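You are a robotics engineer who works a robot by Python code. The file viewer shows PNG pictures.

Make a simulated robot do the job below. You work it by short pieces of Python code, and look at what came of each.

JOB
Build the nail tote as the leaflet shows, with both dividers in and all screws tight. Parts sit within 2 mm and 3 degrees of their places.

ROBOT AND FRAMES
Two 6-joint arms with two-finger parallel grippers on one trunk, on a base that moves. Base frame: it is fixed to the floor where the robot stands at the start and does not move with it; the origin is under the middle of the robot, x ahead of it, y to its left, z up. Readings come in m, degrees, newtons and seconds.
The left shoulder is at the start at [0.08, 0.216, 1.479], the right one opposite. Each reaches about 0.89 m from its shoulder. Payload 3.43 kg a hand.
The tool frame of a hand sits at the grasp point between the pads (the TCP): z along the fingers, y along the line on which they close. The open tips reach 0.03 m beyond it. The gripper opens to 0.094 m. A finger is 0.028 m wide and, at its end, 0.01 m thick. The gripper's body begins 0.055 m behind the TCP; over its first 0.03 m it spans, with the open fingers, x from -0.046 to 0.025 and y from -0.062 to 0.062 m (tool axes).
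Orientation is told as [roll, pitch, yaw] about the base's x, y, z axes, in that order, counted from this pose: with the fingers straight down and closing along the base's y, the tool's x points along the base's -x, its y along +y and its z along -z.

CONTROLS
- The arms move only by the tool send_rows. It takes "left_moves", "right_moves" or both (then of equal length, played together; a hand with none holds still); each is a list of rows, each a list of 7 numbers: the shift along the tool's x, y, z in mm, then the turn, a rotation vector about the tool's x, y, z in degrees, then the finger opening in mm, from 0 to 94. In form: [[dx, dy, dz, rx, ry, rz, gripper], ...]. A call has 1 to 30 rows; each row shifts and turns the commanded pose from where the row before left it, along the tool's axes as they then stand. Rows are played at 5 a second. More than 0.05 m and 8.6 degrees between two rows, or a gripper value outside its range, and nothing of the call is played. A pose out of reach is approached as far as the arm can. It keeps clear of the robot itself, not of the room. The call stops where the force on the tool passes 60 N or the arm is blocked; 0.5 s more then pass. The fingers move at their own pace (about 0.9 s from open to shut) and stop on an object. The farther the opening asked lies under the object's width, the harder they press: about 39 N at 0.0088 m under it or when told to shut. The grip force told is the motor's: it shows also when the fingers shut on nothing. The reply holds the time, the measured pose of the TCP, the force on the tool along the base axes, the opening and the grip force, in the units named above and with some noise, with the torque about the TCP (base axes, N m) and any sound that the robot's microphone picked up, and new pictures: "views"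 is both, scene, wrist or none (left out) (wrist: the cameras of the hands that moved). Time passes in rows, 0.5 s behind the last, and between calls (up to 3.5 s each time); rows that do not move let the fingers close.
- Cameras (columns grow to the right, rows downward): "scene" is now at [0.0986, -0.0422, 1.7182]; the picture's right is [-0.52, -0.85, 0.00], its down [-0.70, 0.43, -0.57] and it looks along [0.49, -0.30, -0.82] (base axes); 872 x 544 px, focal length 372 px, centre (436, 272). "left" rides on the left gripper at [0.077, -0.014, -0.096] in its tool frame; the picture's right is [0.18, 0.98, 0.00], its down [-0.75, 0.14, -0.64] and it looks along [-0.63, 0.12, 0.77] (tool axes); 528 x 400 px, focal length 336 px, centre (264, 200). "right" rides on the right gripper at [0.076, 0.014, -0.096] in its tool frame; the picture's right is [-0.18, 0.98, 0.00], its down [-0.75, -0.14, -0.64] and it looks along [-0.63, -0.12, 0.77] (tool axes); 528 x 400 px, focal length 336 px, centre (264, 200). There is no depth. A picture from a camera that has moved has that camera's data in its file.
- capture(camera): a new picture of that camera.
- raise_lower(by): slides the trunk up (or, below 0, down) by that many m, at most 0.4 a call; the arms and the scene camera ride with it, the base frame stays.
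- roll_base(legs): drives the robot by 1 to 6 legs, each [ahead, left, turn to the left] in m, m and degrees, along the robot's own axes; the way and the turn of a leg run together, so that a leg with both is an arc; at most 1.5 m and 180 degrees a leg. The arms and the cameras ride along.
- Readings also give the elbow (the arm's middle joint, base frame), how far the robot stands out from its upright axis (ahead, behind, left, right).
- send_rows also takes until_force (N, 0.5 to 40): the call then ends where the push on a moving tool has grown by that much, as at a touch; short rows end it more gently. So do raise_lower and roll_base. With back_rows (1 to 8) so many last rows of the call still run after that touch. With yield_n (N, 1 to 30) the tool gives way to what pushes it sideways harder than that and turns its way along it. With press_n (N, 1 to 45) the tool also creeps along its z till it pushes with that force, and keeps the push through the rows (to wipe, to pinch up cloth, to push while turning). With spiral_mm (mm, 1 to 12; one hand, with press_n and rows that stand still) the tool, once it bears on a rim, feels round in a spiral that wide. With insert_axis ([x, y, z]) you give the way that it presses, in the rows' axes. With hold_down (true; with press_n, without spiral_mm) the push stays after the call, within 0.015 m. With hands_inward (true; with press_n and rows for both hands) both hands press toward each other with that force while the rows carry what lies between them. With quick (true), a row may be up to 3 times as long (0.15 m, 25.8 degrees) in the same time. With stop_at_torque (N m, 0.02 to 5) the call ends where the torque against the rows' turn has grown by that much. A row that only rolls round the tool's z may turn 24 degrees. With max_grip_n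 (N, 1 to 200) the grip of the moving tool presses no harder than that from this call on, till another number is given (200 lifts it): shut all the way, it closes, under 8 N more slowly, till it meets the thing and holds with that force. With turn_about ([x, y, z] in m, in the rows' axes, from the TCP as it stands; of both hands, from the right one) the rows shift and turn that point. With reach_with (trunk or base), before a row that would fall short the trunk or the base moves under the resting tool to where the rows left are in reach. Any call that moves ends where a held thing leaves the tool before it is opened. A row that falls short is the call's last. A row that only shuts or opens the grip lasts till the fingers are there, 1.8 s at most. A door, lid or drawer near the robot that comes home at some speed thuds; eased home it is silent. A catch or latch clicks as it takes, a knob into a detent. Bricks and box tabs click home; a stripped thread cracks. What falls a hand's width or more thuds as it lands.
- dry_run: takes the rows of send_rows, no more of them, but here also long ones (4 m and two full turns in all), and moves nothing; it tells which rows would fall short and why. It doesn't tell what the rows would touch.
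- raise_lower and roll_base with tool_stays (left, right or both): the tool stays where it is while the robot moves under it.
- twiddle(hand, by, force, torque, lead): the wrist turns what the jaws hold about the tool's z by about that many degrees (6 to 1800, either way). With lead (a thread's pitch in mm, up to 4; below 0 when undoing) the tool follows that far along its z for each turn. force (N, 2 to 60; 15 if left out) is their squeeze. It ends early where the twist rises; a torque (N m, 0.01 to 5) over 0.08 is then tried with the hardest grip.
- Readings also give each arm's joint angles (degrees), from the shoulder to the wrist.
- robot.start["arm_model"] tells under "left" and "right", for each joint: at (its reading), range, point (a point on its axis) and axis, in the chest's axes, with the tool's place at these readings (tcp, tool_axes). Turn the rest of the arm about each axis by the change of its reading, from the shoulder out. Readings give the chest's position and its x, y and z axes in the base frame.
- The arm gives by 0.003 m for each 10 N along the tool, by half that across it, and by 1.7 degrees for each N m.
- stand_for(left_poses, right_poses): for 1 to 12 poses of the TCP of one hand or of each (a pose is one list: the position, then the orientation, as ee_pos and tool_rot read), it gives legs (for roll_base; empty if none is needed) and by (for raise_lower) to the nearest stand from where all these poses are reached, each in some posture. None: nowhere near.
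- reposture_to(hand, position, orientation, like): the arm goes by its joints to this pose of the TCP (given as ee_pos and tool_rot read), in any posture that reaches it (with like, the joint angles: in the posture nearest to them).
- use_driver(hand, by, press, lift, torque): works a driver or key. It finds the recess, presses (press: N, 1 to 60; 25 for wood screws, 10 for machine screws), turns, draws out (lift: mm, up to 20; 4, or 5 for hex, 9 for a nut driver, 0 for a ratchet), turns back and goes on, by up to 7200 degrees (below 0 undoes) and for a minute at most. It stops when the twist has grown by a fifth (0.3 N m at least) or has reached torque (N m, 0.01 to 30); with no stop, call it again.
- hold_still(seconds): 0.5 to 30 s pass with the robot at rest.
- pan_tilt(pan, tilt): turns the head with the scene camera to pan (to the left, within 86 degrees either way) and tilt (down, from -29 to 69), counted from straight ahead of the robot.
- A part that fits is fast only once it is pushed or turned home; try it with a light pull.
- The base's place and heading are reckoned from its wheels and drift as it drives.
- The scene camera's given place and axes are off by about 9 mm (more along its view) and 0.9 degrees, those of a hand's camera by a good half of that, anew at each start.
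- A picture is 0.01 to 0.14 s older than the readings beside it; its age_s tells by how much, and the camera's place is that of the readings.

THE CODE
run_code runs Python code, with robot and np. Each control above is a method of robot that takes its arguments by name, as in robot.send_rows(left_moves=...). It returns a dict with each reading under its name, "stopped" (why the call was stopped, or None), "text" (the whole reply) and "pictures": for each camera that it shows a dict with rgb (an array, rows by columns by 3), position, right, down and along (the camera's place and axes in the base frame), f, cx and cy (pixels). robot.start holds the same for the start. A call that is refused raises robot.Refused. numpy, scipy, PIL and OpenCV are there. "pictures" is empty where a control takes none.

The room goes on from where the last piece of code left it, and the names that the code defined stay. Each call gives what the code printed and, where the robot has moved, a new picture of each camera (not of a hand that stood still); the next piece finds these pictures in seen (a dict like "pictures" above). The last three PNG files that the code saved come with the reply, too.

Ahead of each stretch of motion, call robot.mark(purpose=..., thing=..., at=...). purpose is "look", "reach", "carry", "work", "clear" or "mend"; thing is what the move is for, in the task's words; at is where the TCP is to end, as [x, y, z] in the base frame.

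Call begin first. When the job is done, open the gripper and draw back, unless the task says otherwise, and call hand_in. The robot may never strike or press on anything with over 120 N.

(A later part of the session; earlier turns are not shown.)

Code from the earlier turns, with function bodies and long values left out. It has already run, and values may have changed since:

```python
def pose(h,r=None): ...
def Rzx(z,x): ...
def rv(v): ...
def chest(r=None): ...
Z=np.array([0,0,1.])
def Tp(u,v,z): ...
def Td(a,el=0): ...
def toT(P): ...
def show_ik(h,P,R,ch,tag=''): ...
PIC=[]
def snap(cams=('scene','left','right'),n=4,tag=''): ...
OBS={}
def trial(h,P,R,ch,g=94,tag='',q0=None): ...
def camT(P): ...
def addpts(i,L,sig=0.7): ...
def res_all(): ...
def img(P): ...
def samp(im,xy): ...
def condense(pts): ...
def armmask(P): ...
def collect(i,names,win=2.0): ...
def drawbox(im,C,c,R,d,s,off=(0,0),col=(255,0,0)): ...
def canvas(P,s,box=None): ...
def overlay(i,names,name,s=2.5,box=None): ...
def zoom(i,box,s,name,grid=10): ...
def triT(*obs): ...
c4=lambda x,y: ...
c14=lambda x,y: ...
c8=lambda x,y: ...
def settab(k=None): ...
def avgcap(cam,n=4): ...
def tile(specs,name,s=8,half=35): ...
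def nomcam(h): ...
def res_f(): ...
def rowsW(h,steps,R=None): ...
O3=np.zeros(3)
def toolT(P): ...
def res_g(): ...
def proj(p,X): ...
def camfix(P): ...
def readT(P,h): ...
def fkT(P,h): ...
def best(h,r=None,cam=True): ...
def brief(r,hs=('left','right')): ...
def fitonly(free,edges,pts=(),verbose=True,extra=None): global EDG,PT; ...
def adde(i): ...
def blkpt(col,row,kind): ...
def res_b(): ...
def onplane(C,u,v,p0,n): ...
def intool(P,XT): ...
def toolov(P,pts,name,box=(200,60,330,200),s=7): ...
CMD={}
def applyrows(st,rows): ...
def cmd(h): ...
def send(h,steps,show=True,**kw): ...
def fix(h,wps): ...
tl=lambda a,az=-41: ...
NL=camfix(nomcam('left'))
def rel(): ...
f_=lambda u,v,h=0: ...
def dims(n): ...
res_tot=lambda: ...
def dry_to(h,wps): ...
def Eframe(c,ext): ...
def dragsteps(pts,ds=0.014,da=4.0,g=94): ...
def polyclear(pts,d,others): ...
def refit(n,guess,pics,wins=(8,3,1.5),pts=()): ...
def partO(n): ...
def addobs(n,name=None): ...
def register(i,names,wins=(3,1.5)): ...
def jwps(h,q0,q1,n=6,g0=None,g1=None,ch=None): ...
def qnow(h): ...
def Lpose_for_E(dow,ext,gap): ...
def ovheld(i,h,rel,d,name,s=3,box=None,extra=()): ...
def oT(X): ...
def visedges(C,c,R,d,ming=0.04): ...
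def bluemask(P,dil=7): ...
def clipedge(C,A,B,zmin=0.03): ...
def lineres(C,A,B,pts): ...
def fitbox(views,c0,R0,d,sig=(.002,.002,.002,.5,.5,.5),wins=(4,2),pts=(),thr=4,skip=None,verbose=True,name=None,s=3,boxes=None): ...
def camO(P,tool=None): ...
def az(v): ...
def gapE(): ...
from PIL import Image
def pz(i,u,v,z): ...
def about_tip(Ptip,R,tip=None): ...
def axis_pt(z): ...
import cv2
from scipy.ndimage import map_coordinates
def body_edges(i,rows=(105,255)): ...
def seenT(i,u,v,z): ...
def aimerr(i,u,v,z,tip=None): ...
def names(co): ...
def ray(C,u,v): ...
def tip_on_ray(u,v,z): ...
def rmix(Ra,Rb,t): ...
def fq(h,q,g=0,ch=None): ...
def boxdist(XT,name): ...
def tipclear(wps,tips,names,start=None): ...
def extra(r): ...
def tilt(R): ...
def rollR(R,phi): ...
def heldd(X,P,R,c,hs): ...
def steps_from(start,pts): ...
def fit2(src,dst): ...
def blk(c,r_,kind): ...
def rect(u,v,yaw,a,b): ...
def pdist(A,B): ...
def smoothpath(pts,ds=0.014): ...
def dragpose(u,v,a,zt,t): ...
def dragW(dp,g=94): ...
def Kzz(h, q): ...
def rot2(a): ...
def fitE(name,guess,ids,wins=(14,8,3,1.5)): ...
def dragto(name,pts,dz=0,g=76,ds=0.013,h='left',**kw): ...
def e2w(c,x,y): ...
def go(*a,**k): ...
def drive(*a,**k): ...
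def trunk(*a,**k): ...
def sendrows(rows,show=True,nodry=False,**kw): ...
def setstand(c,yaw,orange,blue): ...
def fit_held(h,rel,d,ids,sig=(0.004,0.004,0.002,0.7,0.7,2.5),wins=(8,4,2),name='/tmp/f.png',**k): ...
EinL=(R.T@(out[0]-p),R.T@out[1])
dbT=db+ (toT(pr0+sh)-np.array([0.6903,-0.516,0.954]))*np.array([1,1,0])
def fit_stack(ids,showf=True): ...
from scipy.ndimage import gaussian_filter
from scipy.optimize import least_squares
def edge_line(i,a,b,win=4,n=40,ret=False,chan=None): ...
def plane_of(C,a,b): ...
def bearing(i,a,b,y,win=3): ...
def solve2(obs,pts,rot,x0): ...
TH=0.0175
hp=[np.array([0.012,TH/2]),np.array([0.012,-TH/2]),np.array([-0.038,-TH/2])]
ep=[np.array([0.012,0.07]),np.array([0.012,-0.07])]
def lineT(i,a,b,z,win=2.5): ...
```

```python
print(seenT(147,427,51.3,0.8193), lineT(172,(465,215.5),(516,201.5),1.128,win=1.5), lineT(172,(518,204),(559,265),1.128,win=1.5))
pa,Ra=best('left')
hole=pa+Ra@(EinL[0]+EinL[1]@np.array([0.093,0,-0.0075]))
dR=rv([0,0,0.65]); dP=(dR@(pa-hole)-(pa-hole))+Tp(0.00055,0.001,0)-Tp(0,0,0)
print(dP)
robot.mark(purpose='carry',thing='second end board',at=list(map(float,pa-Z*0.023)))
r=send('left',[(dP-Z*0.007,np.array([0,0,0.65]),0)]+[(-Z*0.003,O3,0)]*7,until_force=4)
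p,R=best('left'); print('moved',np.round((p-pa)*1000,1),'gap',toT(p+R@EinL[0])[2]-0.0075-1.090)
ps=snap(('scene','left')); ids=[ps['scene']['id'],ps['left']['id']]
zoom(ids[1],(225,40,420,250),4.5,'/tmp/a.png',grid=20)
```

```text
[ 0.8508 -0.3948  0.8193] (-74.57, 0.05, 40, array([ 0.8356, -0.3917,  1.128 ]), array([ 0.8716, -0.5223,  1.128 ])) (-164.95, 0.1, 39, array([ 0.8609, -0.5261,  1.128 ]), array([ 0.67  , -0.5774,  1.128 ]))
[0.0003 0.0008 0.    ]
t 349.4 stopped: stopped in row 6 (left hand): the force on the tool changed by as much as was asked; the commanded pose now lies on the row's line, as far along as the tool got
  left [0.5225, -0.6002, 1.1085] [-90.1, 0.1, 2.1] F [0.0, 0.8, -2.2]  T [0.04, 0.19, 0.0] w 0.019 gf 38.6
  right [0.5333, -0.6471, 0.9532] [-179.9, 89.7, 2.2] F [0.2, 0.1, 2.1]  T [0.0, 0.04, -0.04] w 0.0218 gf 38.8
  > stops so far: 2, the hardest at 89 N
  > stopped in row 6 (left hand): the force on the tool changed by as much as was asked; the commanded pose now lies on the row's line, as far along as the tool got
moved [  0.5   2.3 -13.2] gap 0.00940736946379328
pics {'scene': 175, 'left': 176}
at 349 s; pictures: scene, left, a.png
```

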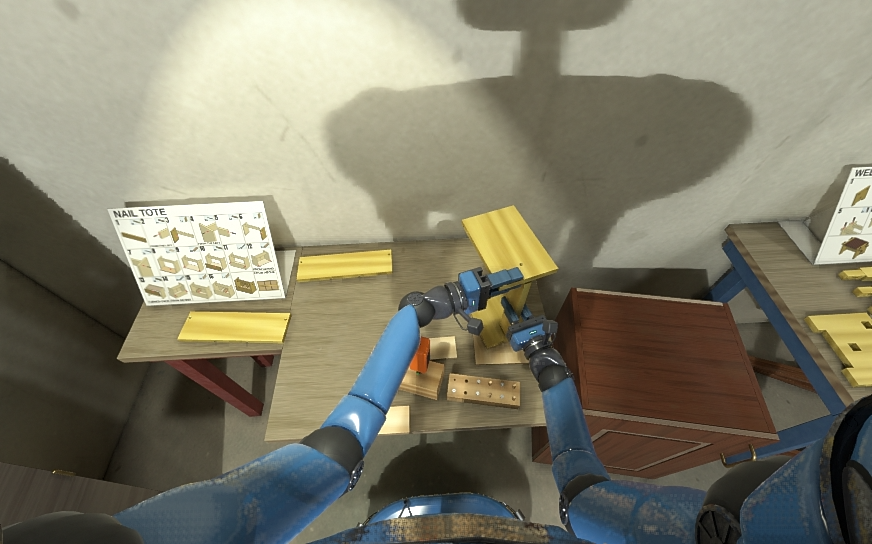

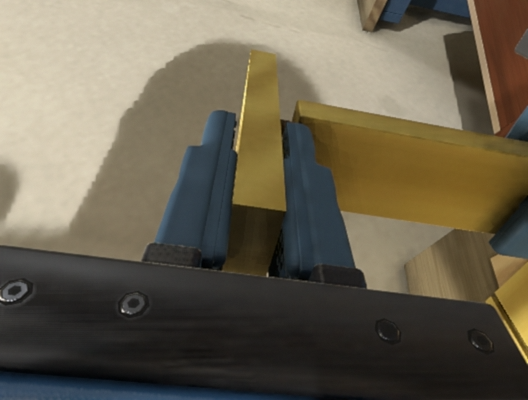

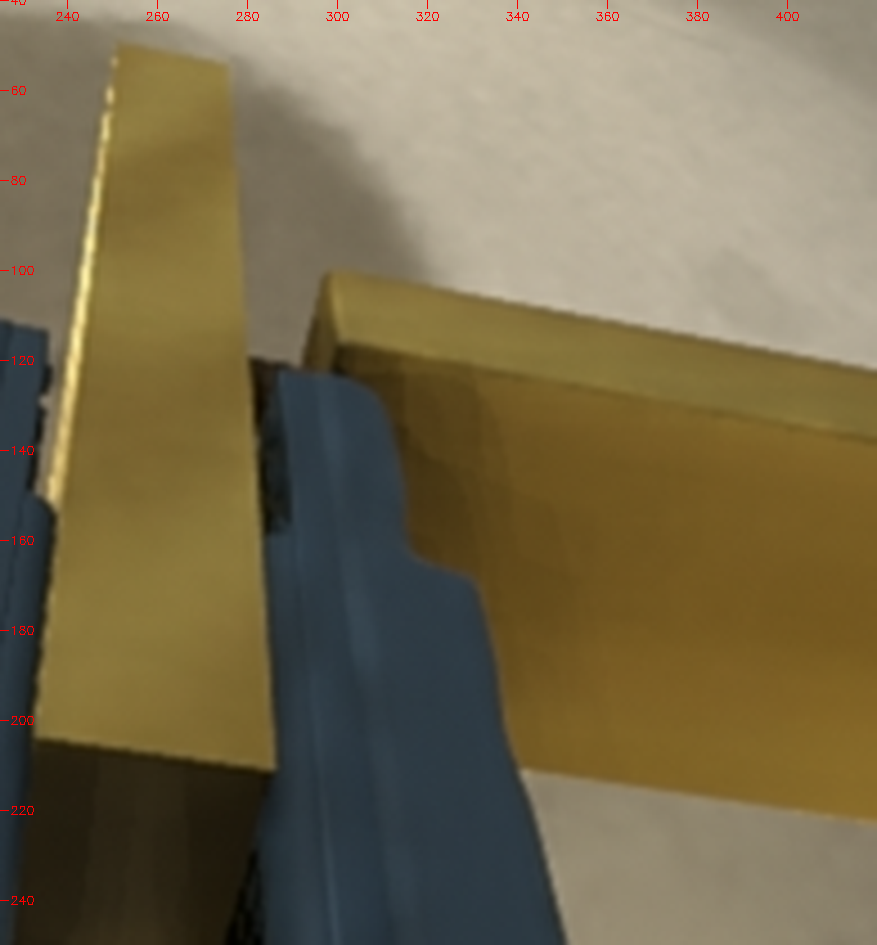

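```python
def stack_err(i,hl,y):
    el=[((253,50),(274,53.7)),((236,204.7),(284,211))]
    oh=[bearing(i,a,b,y) for a,b in hl]; oe=[bearing(i,a,b,0) for a,b in el]
    print([o[3:] for o in oh+oe])
    xh,fh=solve2(oh,hp,0,[0.003,0.044]); xe,fe=solve2(oe,ep,0.2,[0.003,0.044])
    d=(xh-xe)*1000-np.array([-2.3,4.2]); print('handle',np.round(xh*1000,1),fh,'end',np.round(xe*1000,1),'dowel-hole (tool x,z)',np.round(d,1),'perp',round(d@np.array([0.88,0.47]),2),'along',round(d@np.array([-0.47,0.88]),2))
    return d
d=stack_err(176,[((305,101.5),(455,128.5)),((335,122),(490,150)),((346,212),(440,225))],0.0165)
print(toT(best('left')[0]), toT(pose('left')[0]), toT(best('right')[0]))
p,R=best('left'); print('hole by kinematics',toT(p+R@(EinL[0]+EinL[1]@np.array([0.093,0,-0.0075]))),'dowel',dbT)
print(lineT(175,(463,219.5),(514,205.5),1.1145,win=1.5), lineT(175,(516,208),(556,267),1.1145,win=1.5))
```

```text
[(0.07, 40), (0.11, 33), (0.07, 40), (0.06, 40), (0.07, 40)]
handle [ 0.4 50.5] [-0.04  0.05 -0.01] end [ 3. 44.] dowel-hole (tool x,z) [-0.3  2.3] perp 0.81 along 2.14
[ 0.6502 -0.4628  1.1076] [ 0.6517 -0.4623  1.1085] [ 0.6732 -0.5051  0.9537]
hole by kinematics [ 0.6614 -0.5065  1.0992] dowel [ 0.6614 -0.5073  1.09  ]
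(-74.26, 0.05, 39, array([ 0.8351, -0.3876,  1.1145]), array([ 0.8723, -0.5195,  1.1145])) (-164.01, 0.06, 40, array([ 0.86  , -0.5219,  1.1145]), array([ 0.6746, -0.5751,  1.1145]))
at 349 s; pictures: none, as the robot has not moved
```

```python
pa,Ra=best('left')
stp=Ra[:,2]*0.0005
r=send('left',[(stp,O3,0)]*4+[(O3,O3,0)]*3,press_n=6,insert_axis=[0,1,0])
p,R=best('left'); print('moved',np.round((p-pa)*1000,1),'gap',toT(p+R@EinL[0])[2]-0.0075-1.090)
ps=snap(('scene','left')); ids=[ps['scene']['id'],ps['left']['id']]
zoom(ids[1],(225,40,420,250),4.5,'/tmp/a.png',grid=20)
```

```text
t 351.0 stopped: None
  left [0.5226, -0.603, 1.1038] [-90.3, -0.2, 2.2] F [1.9, -0.7, 1.0] [1.53, -0.13, -0.36] T [-0.04, 0.16, 0.07] w 0.019 gf 38.8
  right [0.5332, -0.6471, 0.9532] [-177.0, 89.8, 5.2] F [-0.7, 0.3, 2.3] [-0.5, -0.03, 2.41] T [-0.03, 0.03, -0.06] w 0.0218 gf 38.7
  > stops so far: 2, the hardest at 89 N
moved [ 0.7 -2.5 -3.6] gap 0.00627799809260976
pics {'scene': 177, 'left': 178}
at 351 s; pictures: scene, right, left, a.png
```

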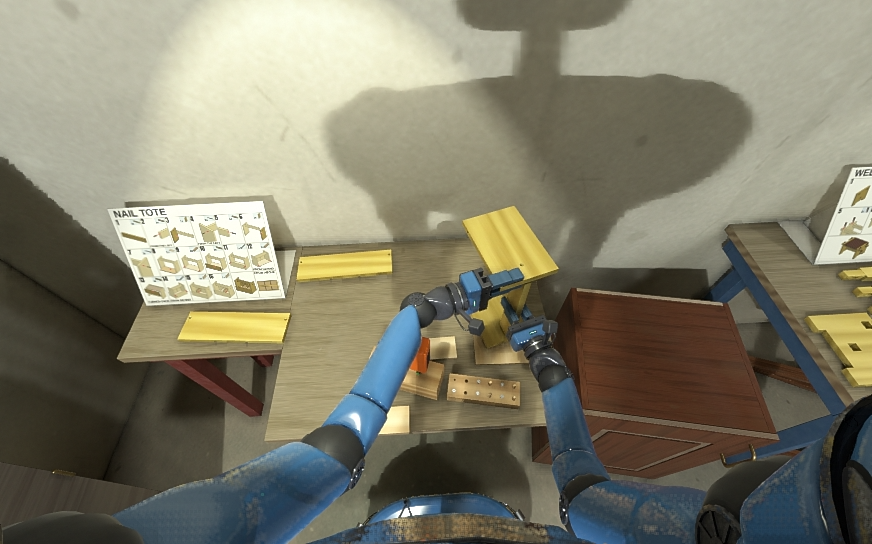

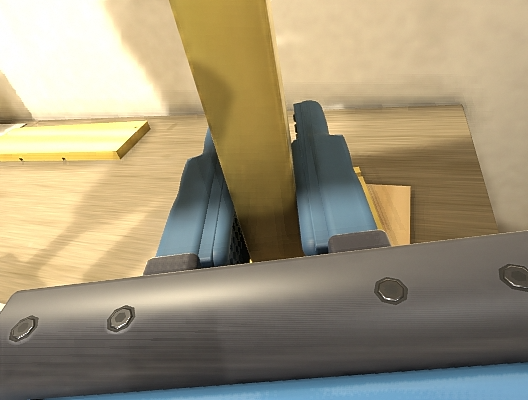

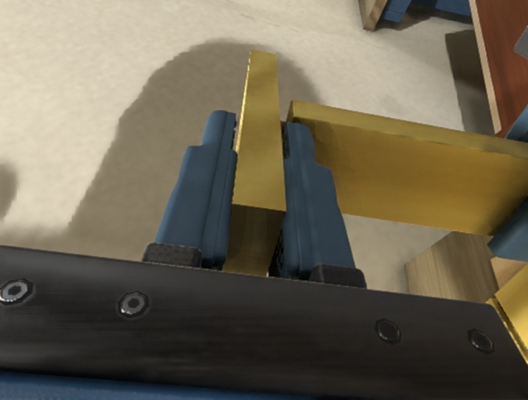

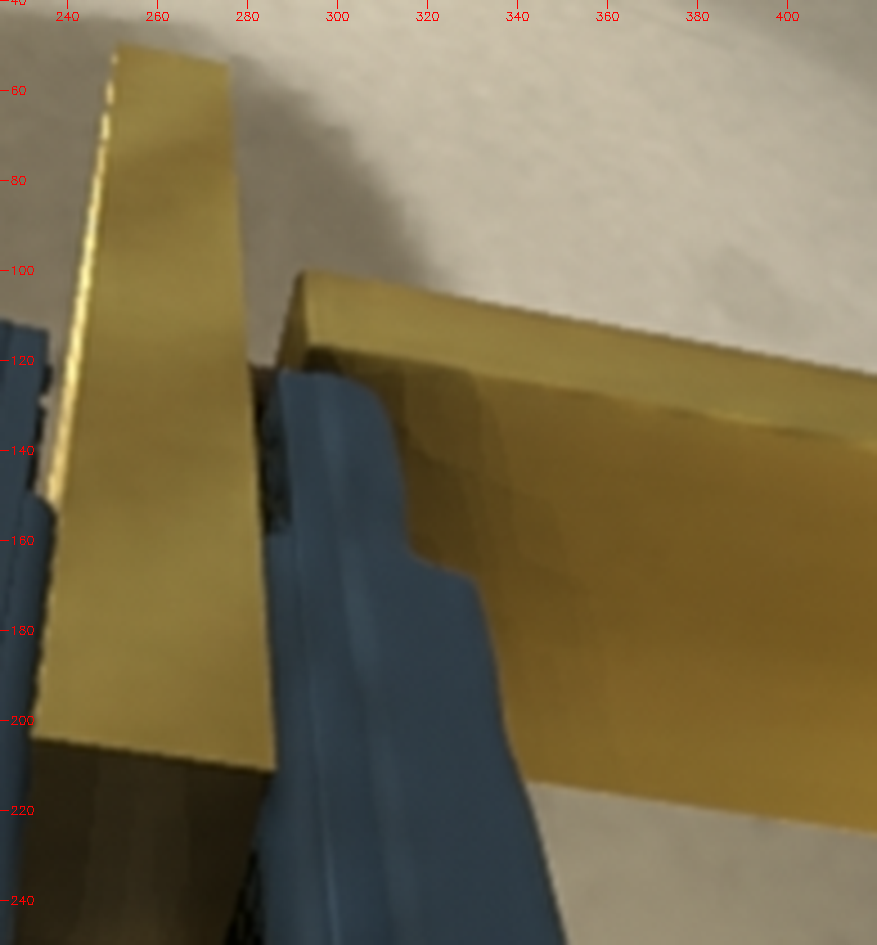

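```python
zoom(169,(455,255,545,345),10,'/tmp/a.png',grid=10)
zoom(177,(455,195,565,290),9,'/tmp/b.png',grid=10)
def cornerT(i,e1,e2,z,win=1.5):
    A1_,B1_,_,_=edge_line(i,*e1,win=win); A2_,B2_,_,_=edge_line(i,*e2,win=win)
    l1=np.cross(np.r_[A1_,1],np.r_[B1_,1]); l2=np.cross(np.r_[A2_,1],np.r_[B2_,1]); x=np.cross(l1,l2); x=x[:2]/x[2]
    return np.round(x,2),np.round(seenT(i,*x,z),4)
zE2=toT(p+R@EinL[0])[2]+0.0075; print(zE2)
print('E2 bottom',lineT(177,(466,219),(511,207),zE2,win=1.5)); print('E2 right',lineT(177,(517,210),(554,265),zE2,win=1.5))
print('E1 bottom',lineT(169,(465,282),(500,270.5),0.8193,win=1.2)); 
```

```text
1.11127799809261
E2 bottom (-74.09, 0.03, 40, array([ 0.8381, -0.3956,  1.1113]), array([ 0.8713, -0.5122,  1.1113]))
E2 right (-164.45, 0.1, 40, array([ 0.8572, -0.5256,  1.1113]), array([ 0.683 , -0.574 ,  1.1113]))
E1 bottom (-70.6, 0.2, 39, array([ 0.8487, -0.4091,  0.8193]), array([ 0.889 , -0.5235,  0.8193]))
at 351 s; pictures: a.png, b.png
```

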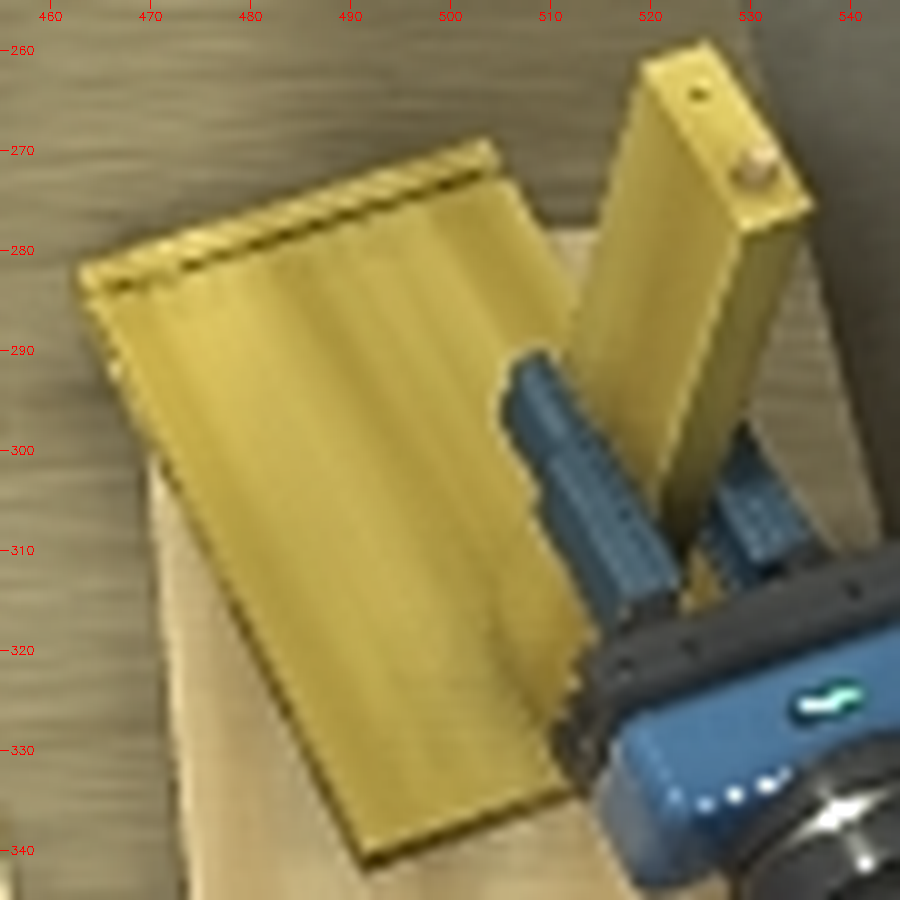

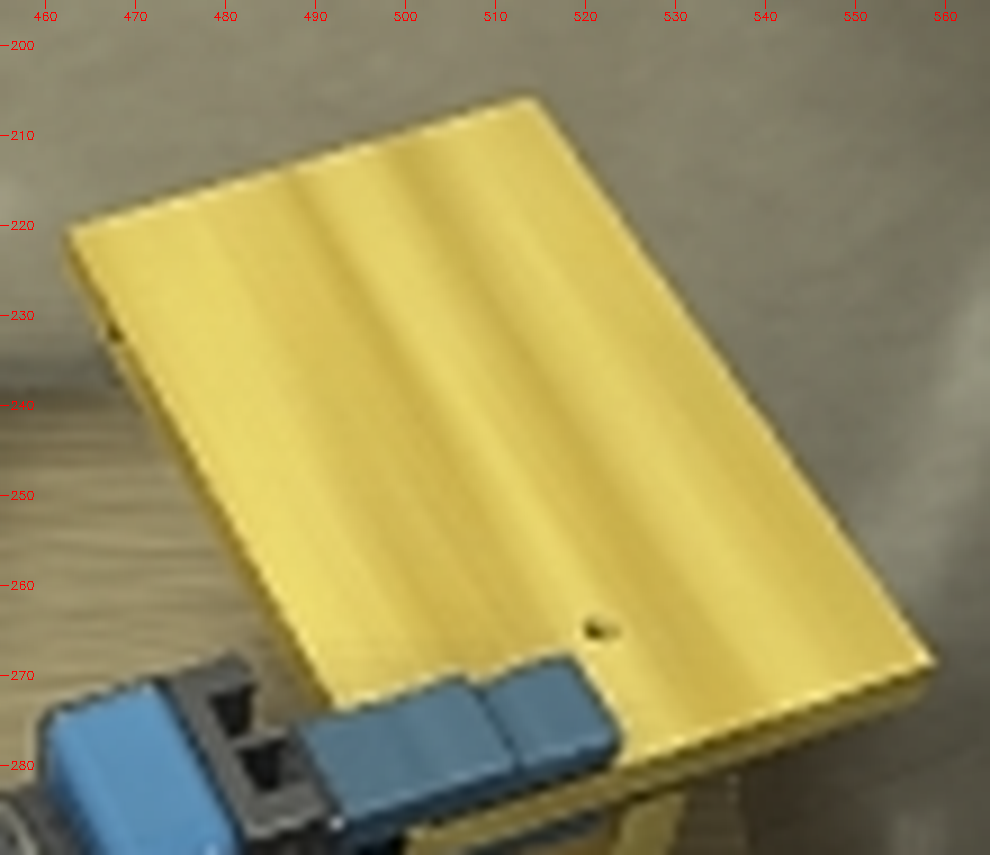

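```python
print('E1 bottom',lineT(169,(465,280.7),(501,269.3),0.8193,win=1.2))
c_fl=seenT(169,462.5,281.5,0.8193); c_fr=seenT(169,503.8,268.6,0.8193); c_nl=seenT(169,491.7,341.0,0.8193)
print(c_fl,c_fr,c_nl,'long edge',np.degrees(np.arctan2(*(c_fl-c_nl)[1::-1])),np.linalg.norm(c_fl-c_nl),np.linalg.norm(c_fl-c_fr))
e_fl=seenT(177,462.2,220.1,zE2); e_fr=seenT(177,514.4,205.5,zE2); e_nr=seenT(177,559,268.3,zE2)
print(e_fl,e_fr,e_nr,'long edge',np.degrees(np.arctan2(*(e_fr-e_nr)[1::-1])),np.linalg.norm(e_fr-e_nr),np.linalg.norm(e_fl-e_fr))
dR_=toT(best('right')[0])-np.array([0.69,-0.5197,0.9546]); print(dR_)
print('far middle E2-E1 (mm)',np.round(((e_fl+e_fr)/2-(c_fl+c_fr)/2-dR_)*1000,1))
nm1=c_nl+0.07*np.array([np.sin(0.28),-np.cos(0.28),0]); nm2=e_nr-0.07*np.array([np.sin(0.28),-np.cos(0.28),0])
print('near middle',np.round((nm2-nm1-dR_)*1000,1))
print('handle',seenT(169,524.8,264.4,1.090),seenT(169,530.3,272.6,1.090),'E2 hole',seenT(177,521.7,264.8,zE2))
```

```text
E1 bottom (-74.09, 0.05, 40, array([ 0.8568, -0.4092,  0.8193]), array([ 0.8906, -0.5277,  0.8193]))
[ 0.8534 -0.4013  0.8193] [ 0.8918 -0.5371  0.8193] [ 0.6476 -0.4589  0.8193] long edge 15.654961239406312 0.21374136504400623 0.1410982499240499
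[ 0.8345 -0.3861  1.1113] [ 0.8729 -0.5216  1.1113] [ 0.6718 -0.5802  1.1113] long edge 16.22406245809913 0.20951667776833058 0.14090371301605562
[-0.0169  0.0148 -0.0009]
far middle E2-E1 (mm) [ -2.    0.5 292.8]
near middle [  2.4  -1.5 292.8]
handle [ 0.7043 -0.5154  1.09  ] [ 0.6806 -0.5227  1.09  ] E2 hole [ 0.6881 -0.5012  1.1113]
at 351 s; pictures: none, as the robot has not moved
```

```python
pa,Ra=best('left')
robot.mark(purpose='work',thing='second end board',at=list(map(float,pa-Z*0.006)))
r=send('left',[(O3,O3,0)]*9,press_n=28,insert_axis=[0,1,0])
p,R=best('left'); print('moved',np.round((p-pa)*1000,1),'gap',toT(p+R@EinL[0])[2]-0.0075-1.090)
ps=snap(('scene','left')); ids=[ps['scene']['id'],ps['left']['id']]
zoom(ids[1],(250,80,330,140),12,'/tmp/a.png',grid=10)
zoom(100,(250,80,330,140),12,'/tmp/b.png',grid=10)
```

```text
t 353.0 stopped: None
  left [0.5215, -0.6028, 1.098] [-90.8, -0.2, 2.1] F [-1.1, 2.2, 25.5] [-0.01, 2.1, 19.6] T [0.13, 0.18, 0.07] w 0.019 gf 38.7
  right [0.5331, -0.6468, 0.9532] [164.9, 89.6, -13.0] F [3.9, -3.0, 0.3] [2.66, -2.49, 0.17] T [0.01, 0.0, 0.02] w 0.0218 gf 38.8
  > stops so far: 2, the hardest at 89 N
moved [-0.1  0.2 -6.2] gap 0.0008570844864486116
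pics {'scene': 179, 'left': 180}
at 353 s; pictures: scene, right, left, a.png, b.png
```

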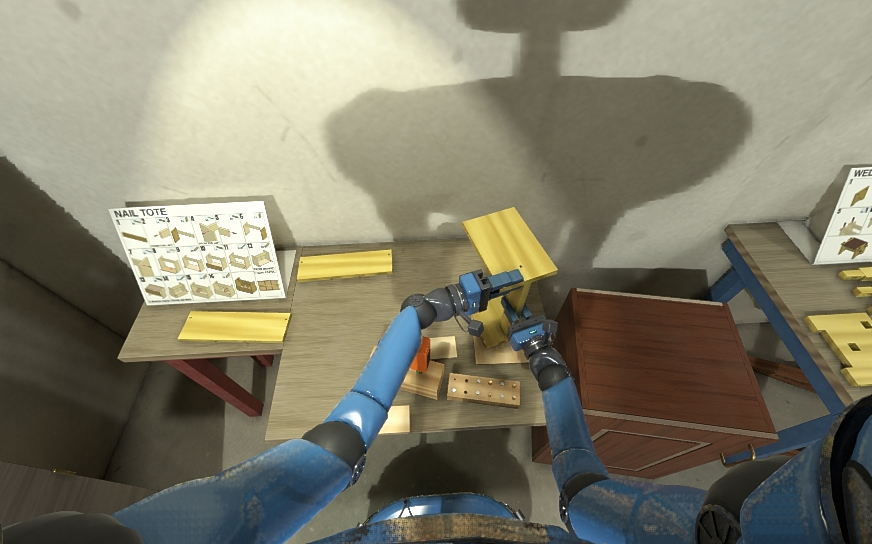

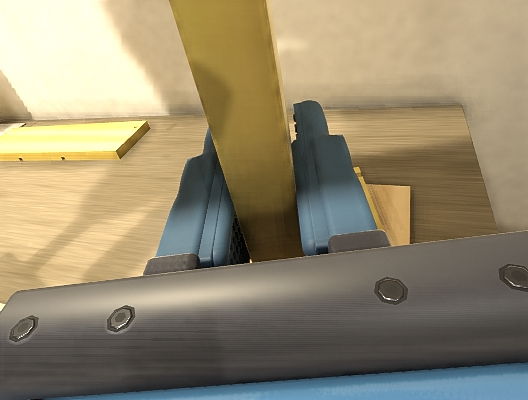

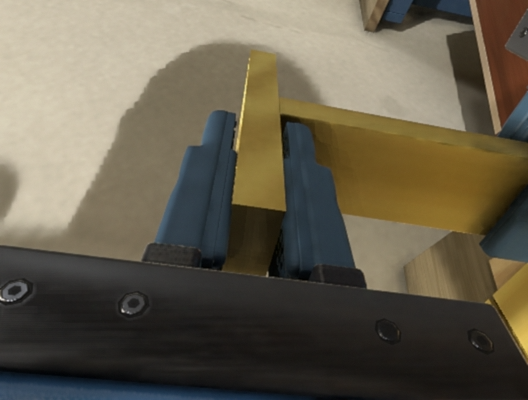

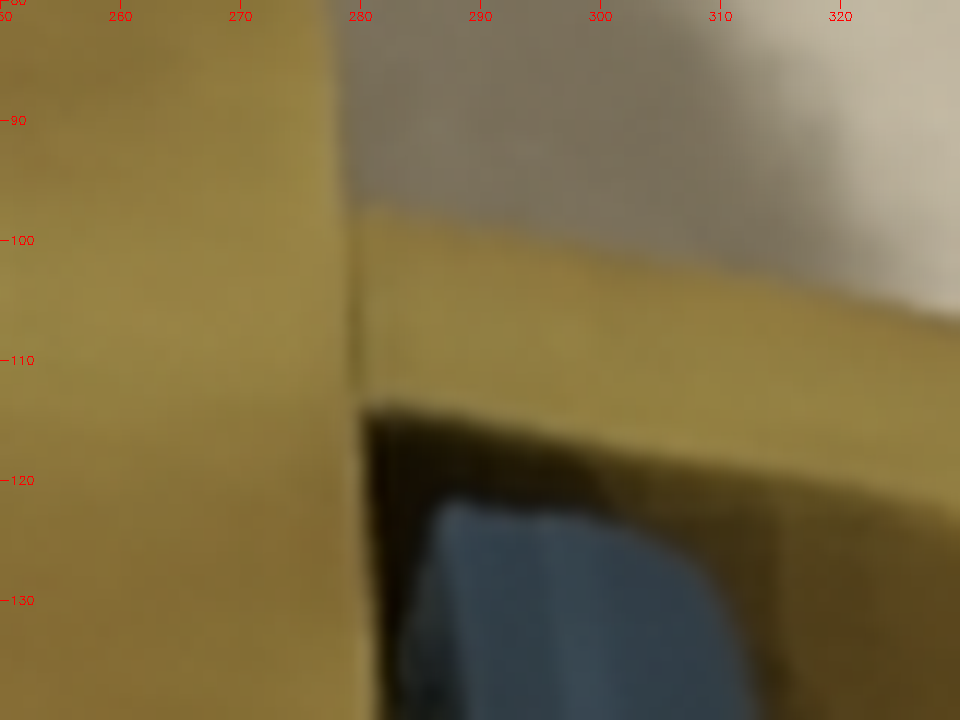

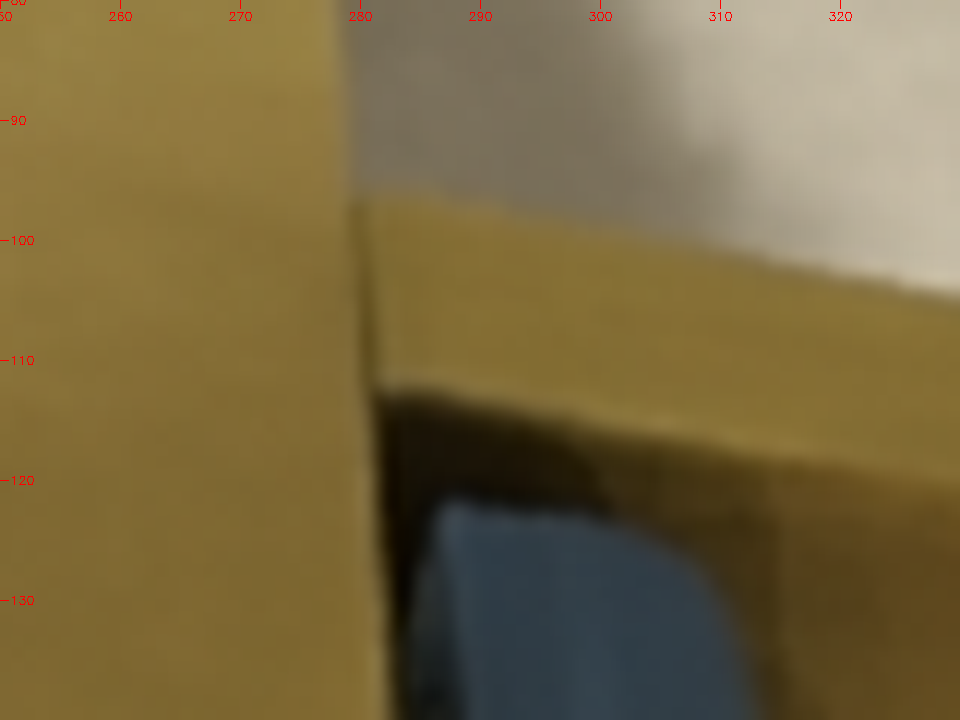

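```python
r=send('left',[(O3,O3,0)]*5,press_n=1,insert_axis=[0,1,0])
CMD.clear()
p,R=best('left'); cE2=p+R@EinL[0]; RE2=R@EinL[1]
t=toT(cE2); OBS['E2']=([t[0],t[1],t[2]],[0.105,0.07,0.0075],16.0); print(t)
def standgrip(c,yaw,pitch,camup):
    e=np.array(c)+rot2(yaw)@np.array([0,0.095-0.006]); zz=Td(yaw-90,-pitch); xx=Td(yaw-90,90-pitch)*(1 if camup else -1)
    return Tp(e[0],e[1],0.862),Rzx(zz,xx)
print(Td(0,-30))
for pitch,cu in ((60,False),(50,False),(40,True),(45,True)):
    for c_,y_ in (((0.5699,-0.2194),-20.2),((0.5422,-0.1968),-4.4)):
        P_,R_=standgrip(c_,y_,pitch,cu); show_ik('left',P_,R_,chest(),str((pitch,cu)))
print(qnow('left'))
```

```text
t 354.2 stopped: None
  left [0.5215, -0.602, 1.0979] [-90.0, -0.1, 2.2] F [2.3, -1.5, -1.4] [1.79, -0.81, 3.75] T [0.05, 0.0, 0.02] w 0.019 gf 39.1
  right [0.5329, -0.647, 0.9532] [178.0, 89.7, 0.2] F [-1.2, 1.1, 2.2] [-1.05, 0.26, 1.68] T [-0.03, -0.02, 0.04] w 0.0218 gf 39.1
  > stops so far: 2, the hardest at 89 N
[ 0.7512 -0.4824  1.0977]
[ 0.8415 -0.2047 -0.5   ]
(60, False) [([3.0, 22.0, 48.0, 28.0, -84.0, -120.0], 31), ([3.0, 22.0, 48.0, -152.0, 84.0, 60.0], 12)]
(60, False) [([9.0, 7.0, 70.0, 29.0, -85.0, -108.0], 30), ([9.0, 7.0, 70.0, -151.0, 85.0, 72.0], 13)]
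(50, False) [([7.0, 30.0, 31.0, 35.0, -83.0, -128.0], 29), ([7.0, 30.0, 31.0, -145.0, 83.0, 52.0], 19)]
(50, False) [([13.0, 10.0, 62.0, 38.0, -87.0, -115.0], 28), ([13.0, 10.0, 62.0, -142.0, 87.0, 65.0], 22)]
(40, True) []
(40, True) [([17.0, 14.0, 50.0, 46.0, -89.0, 58.0], 26), ([17.0, 14.0, 50.0, -134.0, 89.0, -122.0], 26)]
(45, True) []
(45, True) [([15.0, 12.0, 57.0, 42.0, -88.0, 62.0], 27), ([15.0, 12.0, 57.0, -138.0, 88.0, -118.0], 26)]
[-25.8  18.4   0.   65.2  95.7 -48.2  -8.7]
at 354 s; pictures: scene, right
```

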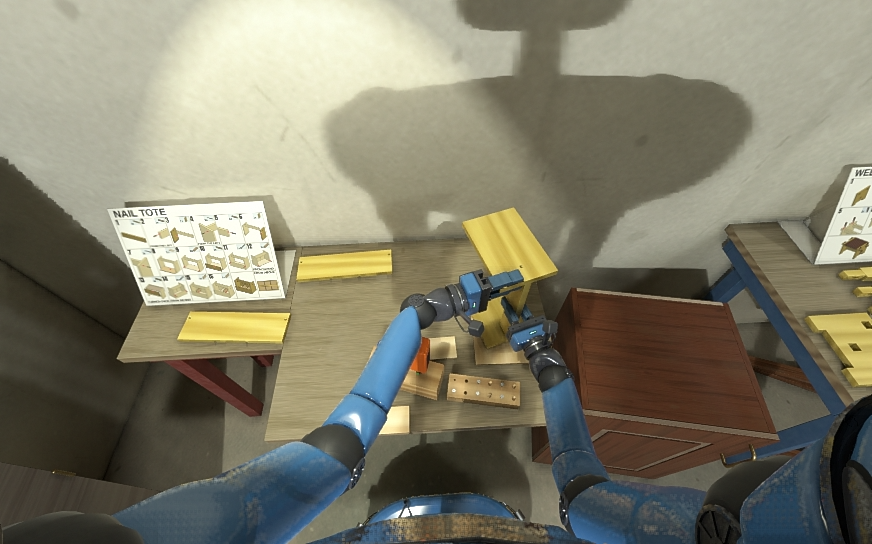

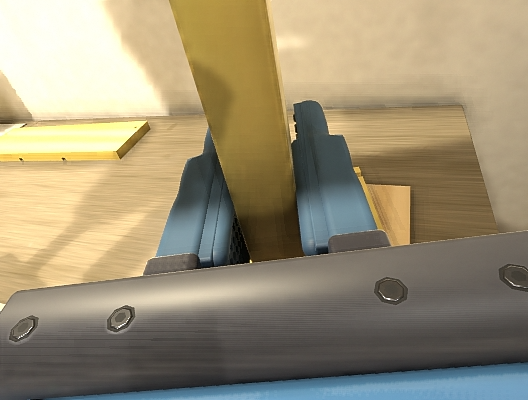

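```python
Pg,Rg=standgrip((0.5699,-0.2194),-20.2,60,False)
pc,Rc=cmd('left'); pb=pc-Rc[:,2]*0.075
Rs_=[rmix(Rc,Rg,t) for t in (0.15,0.4,0.7,0.92)]
wl=[(pb,Rc,40),(Tp(0.635,-0.30,1.13),Rs_[0],50),(Tp(0.635,-0.20,1.11),Rs_[1],70),(Tp(0.635,-0.105,1.05),Rs_[2],88),(Tp(0.62,-0.085,0.97),Rs_[3],94),(Pg-Rg[:,2]*0.05,Rg,94)]
go(left=wl,dry=True,ignore=('handle','E2'))
for P_,R_,g_ in wl[1:]+[(Pg,Rg,94)]: trial('left',P_,R_,chest(),g_,q0=np.array([-10,20,0,60,50,-70,-70.]))
```

```text
left rows 21 min margin -1.2 max step 9.4 end [   6.   21.    0.   59.   27.  -93. -118.]
  near: {'orange': (0.027, 'fore', 0), 'dblock': (0.016, 'finger', 20)}
left hand would fall short: row 14, 15 (row 14: joint 5 at its end (1 is at the shoulder); short by 0.021 m and 7.0 degrees; another posture of the arm reaches the last pose; with reach_with the robot looks for a place from which the rows are in reach)
 [ -4.  13.  81.  85. -81.  -9.] m 34 {}
 [   7.   22.   72.   74. -107.  -36.] m 8 {}
 [  13.   29.   63.   48. -117.  -81.] m -2 {}
 [  11.   24.   64.   31. -106. -109.] m 9 {}
 [   6.   21.   59.   27.  -93. -118.] m 22 {'dblock': (0.016, 'finger', 0)}
 [   3.   22.   48.   28.  -84. -120.] m 31 {'dblock': (0.005, 'fingerb', 0), 'blue': (0.023, 'body', 0)}
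at 354 s; pictures: scene
```

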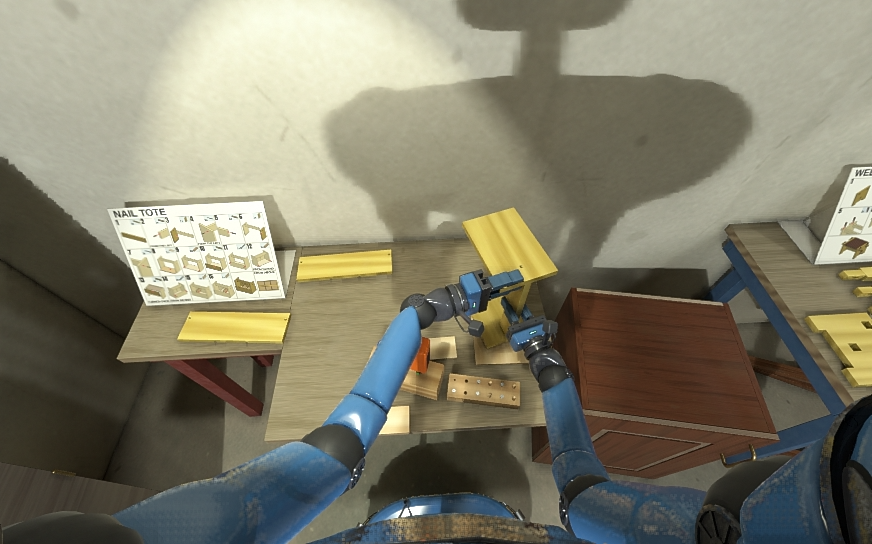

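```python
qs=[[-9,13,0,82,85,-72,-15],[1,18,0,80,68,-86,-42],[8,22,0,74,50,-95,-74],[9,22,0,66,35,-96,-102]]
wl=[(pb,Rc,40)]+[fq('left',q,g) for q,g in zip(qs,(50,70,85,94))]+[(Pg-Rg[:,2]*0.05,Rg,94)]
for P_,R_,g_ in wl: print(np.round(toT(P_),3))
go(left=wl,dry=True,ignore=('handle','E2'))
```

```text
[ 0.63  -0.392  1.098]
[ 0.643 -0.338  1.138]
[ 0.673 -0.249  1.104]
[ 0.682 -0.155  1.045]
[ 0.651 -0.111  0.967]
[ 0.609 -0.112  0.905]
left rows 22 min margin 18.4 max step 7.6 end [   6.   21.    0.   59.   27.  -93. -118.]
  near: {'orange': (0.027, 'fore', 0), 'blue': (0.018, 'finger', 17), 'dblock': (0.016, 'finger', 21)}
every row is in reach
at 354 s; pictures: scene
```

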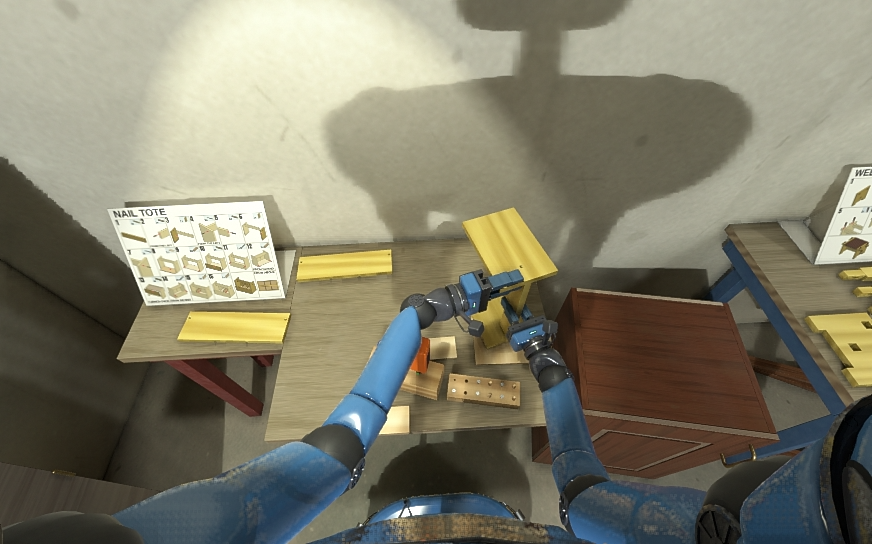

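```python
qs=[[-9,13,0,82,85,-72,-15],[2,18,0,80,68,-86,-42],[10,22,0,74,50,-95,-74],[11,22,0,66,35,-96,-102]]
wl=[(pb,Rc,40)]+[fq('left',q,g) for q,g in zip(qs,(50,70,85,94))]+[(Pg-Rg[:,2]*0.05,Rg,94)]
robot.mark(purpose='clear',thing='second end board',at=list(map(float,pb)))
r=send('left',[(O3,O3,36)])
robot.mark(purpose='mend',thing='driver stand',at=list(map(float,Pg)))
go(left=wl,ignore=('handle','E2'),speed=0.9)
ps=snap(('scene','left')); ids=[ps['scene']['id'],ps['left']['id']]
def ovbox(i,c,Rb,d,name,s=2,box=None,frame='T'):
    C=camT(PIC[i]) if frame=='T' else camO(PIC[i]); im=np.asarray(PIC[i].get('mean',PIC[i]['rgb'])).astype(np.uint8)
    x0,y0,x1,y1=box or (0,0,im.shape[1],im.shape[0]); im=cv2.resize(im[y0:y1,x0:x1],None,fx=s,fy=s,interpolation=cv2.INTER_CUBIC)
    if not isinstance(c,list): c,Rb,d=[c],[Rb],[d]
    for c_,R_,d_ in zip(c,Rb,d):
        V=np.array([[x,y,z] for x in (-.5,.5) for y in (-.5,.5) for z in (-.5,.5)])*d_
        for a in range(8):
            for b in range(a+1,8):
                if bin(a^b).count('1')==1:
                    X=np.array([c_+R_@(V[a]*(1-t)+V[b]*t) for t in np.linspace(0,1,12)]); X=X[(X-C['position'])@C['along']>0.02]
                    if len(X)>1: cv2.polylines(im,[np.round(((proj(C,X)-[x0,y0])+0.5)*s*16-8).astype(np.int32)],False,(255,0,0),1,cv2.LINE_AA,4)
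    Image.fromarray(im).save(name)
ovbox(ids[1],np.array([0.5699,-0.2194,0.8345]),rv([0,0,-20.2]),np.array([0.071,0.19,0.069]),'/tmp/a.png')
```

```text
t 355.3 stopped: None
  left [0.5218, -0.6031, 1.0994] [-89.8, 0.3, 2.2] F [0.8, 0.3, -0.2] [1.42, -0.5, -1.49] T [0.04, 0.02, 0.02] w 0.0362 gf 0.1
  right [0.5331, -0.647, 0.9532] [179.7, 89.6, 1.9] F [-2.4, 1.2, 3.9] [-1.19, 0.94, 1.57] T [0.0, 0.55, -0.1] w 0.0219 gf 39.5
  > stops so far: 2, the hardest at 89 N
left rows 21 min margin 18.2 max step 8.1 end [   6.   20.    0.   59.   27.  -94. -118.]
  near: {'orange': (0.027, 'fore', 0), 'blue': (0.028, 'finger', 15), 'dblock': (0.016, 'finger', 20)}
t 359.9 stopped: None
  left [0.5635, -0.2511, 0.9063] [-0.4, -30.0, -124.1] F [0.0, 0.0, 0.3]  T [0.01, 0.0, -0.02] w 0.092 gf 0.1
  right [0.5332, -0.6471, 0.9532] [-178.4, 89.4, 3.8] F [-0.2, 1.1, 0.6]  T [0.05, -0.49, 0.16] w 0.0219 gf 38.9
  > stops so far: 2, the hardest at 89 N
   left T [ 0.6089 -0.1134  0.9065] err mm [-0.6 -0.8  1.2] deg 0.46
pics {'scene': 181, 'left': 182}
at 360 s; pictures: scene, left, a.png
```

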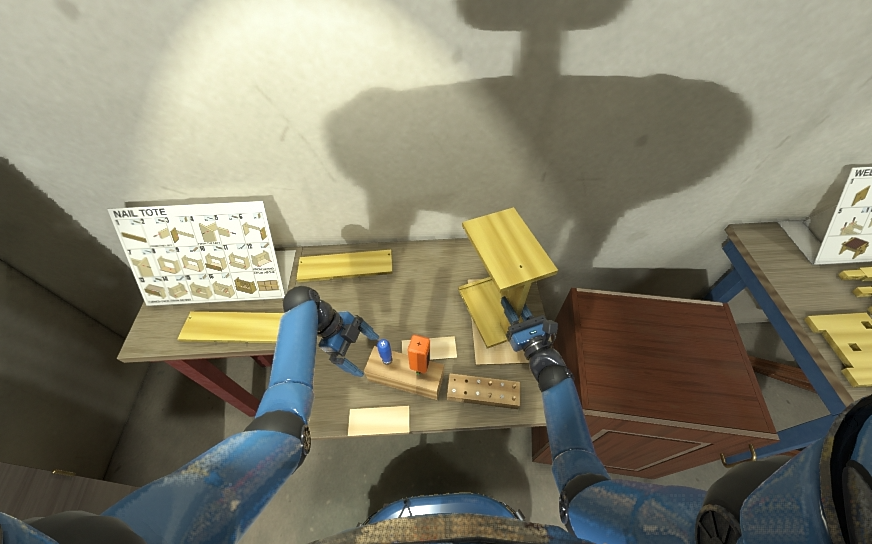

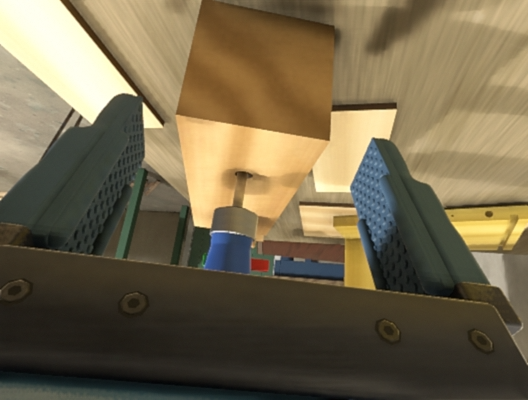

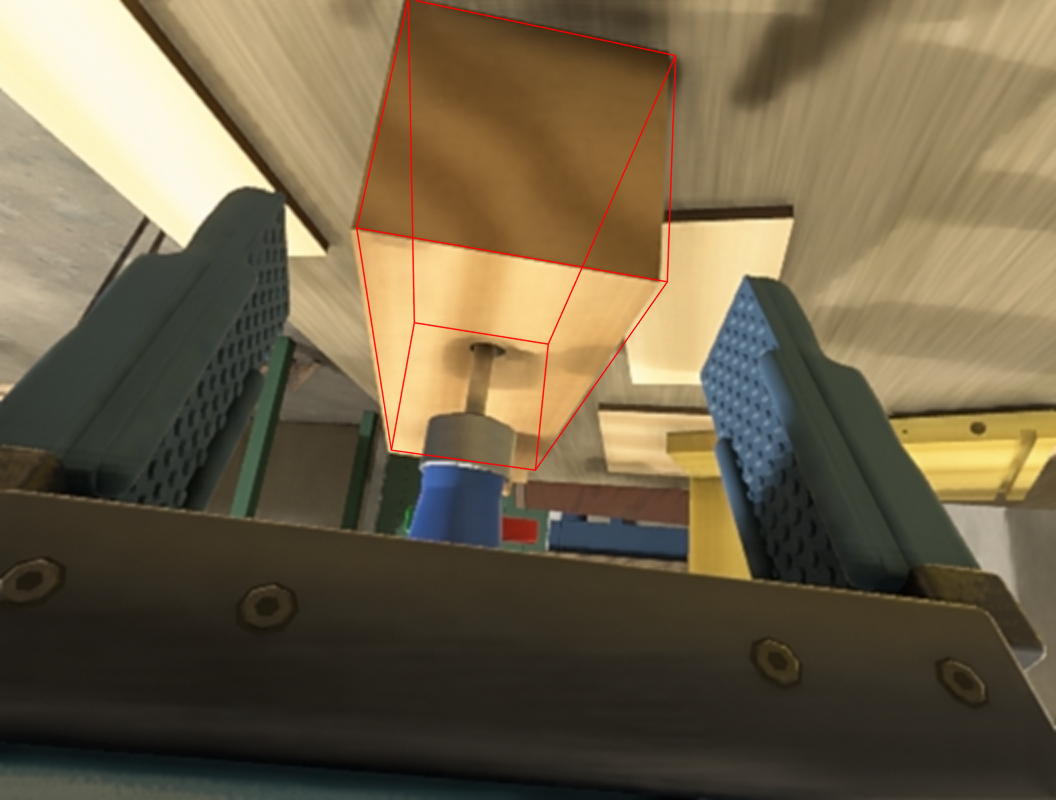

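```python
go(left=[(Pg,Rg,90)],speed=0.6,ignore=('dblock',))
r=send('left',[(O3,O3,0)])
assert r['left_grip_width']>0.06
pc,Rc=cmd('left')
wl=[]
for t in (0.33,0.66,1.0):
    c_=np.array([0.5699,-0.2194])*(1-t)+np.array([0.5422,-0.1968])*t; P_,R_=standgrip(c_,-20.2+15.8*t,60,False); wl.append((P_+(pc-Pg),R_,0))
go(left=wl,speed=0.25,ignore=('dblock','blue','orange'),tail=1)
ps=snap(('scene','left')); ids=[ps['scene']['id'],ps['left']['id']]
ovbox(ids[0],np.array([0.5422,-0.1968,0.8345]),rv([0,0,-4.4]),np.array([0.071,0.19,0.069]),'/tmp/a.png',s=7,box=(330,320,470,420))
```

```text
left rows 3 min margin 23.9 max step 5.3 end [   3.   22.    0.   49.   27.  -84. -119.]
  near: {'blue': (0.023, 'body', 2)}
t 361.1 stopped: None
  left [0.5483, -0.2723, 0.862] [-0.4, -30.1, -124.0] F [0.6, -0.7, -0.5]  T [0.02, 0.0, -0.05] w 0.092 gf 0.2
  right [0.5331, -0.647, 0.9531] [179.6, 89.3, 1.9] F [0.5, -0.3, 2.5]  T [-0.07, 0.27, 0.13] w 0.0219 gf 39.4
  > stops so far: 2, the hardest at 89 N
   left T [ 0.5991 -0.1375  0.8621] err mm [-1.9 -1.2  0.1] deg 0.44
t 362.5 stopped: None
  left [0.5488, -0.2721, 0.8628] [-0.4, -30.1, -124.0] F [-1.9, -0.2, 2.2] [-0.61, 0.46, 0.61] T [0.08, 0.03, 0.0] w 0.0741 gf 38.8
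  right [0.5331, -0.6471, 0.9532] [179.8, 89.3, 2.0] F [1.2, -0.5, 0.1] [-0.14, -0.08, 1.33] T [0.04, -0.35, -0.06] w 0.0219 gf 39.1
  > stops so far: 2, the hardest at 89 N
left rows 9 min margin 29.5 max step 3.2 end [   9.    7.    0.   70.   29.  -85. -108.]
t 364.7 stopped: None
  left [0.5066, -0.233, 0.8641] [-0.3, -30.1, -107.7] F [2.2, -3.0, 0.3]  T [0.13, 0.09, 0.02] w 0.0741 gf 38.9
  right [0.5334, -0.6475, 0.9531] [-177.0, 89.5, 5.3] F [-0.9, 1.7, 1.7]  T [0.05, -0.51, 0.22] w 0.0219 gf 38.4
  > stops so far: 2, the hardest at 89 N
   left T [ 0.549  -0.1087  0.8636] err mm [-0.2 -0.7  1.6] deg 0.35
pics {'scene': 183, 'left': 184}
at 365 s; pictures: scene, left, a.png
```

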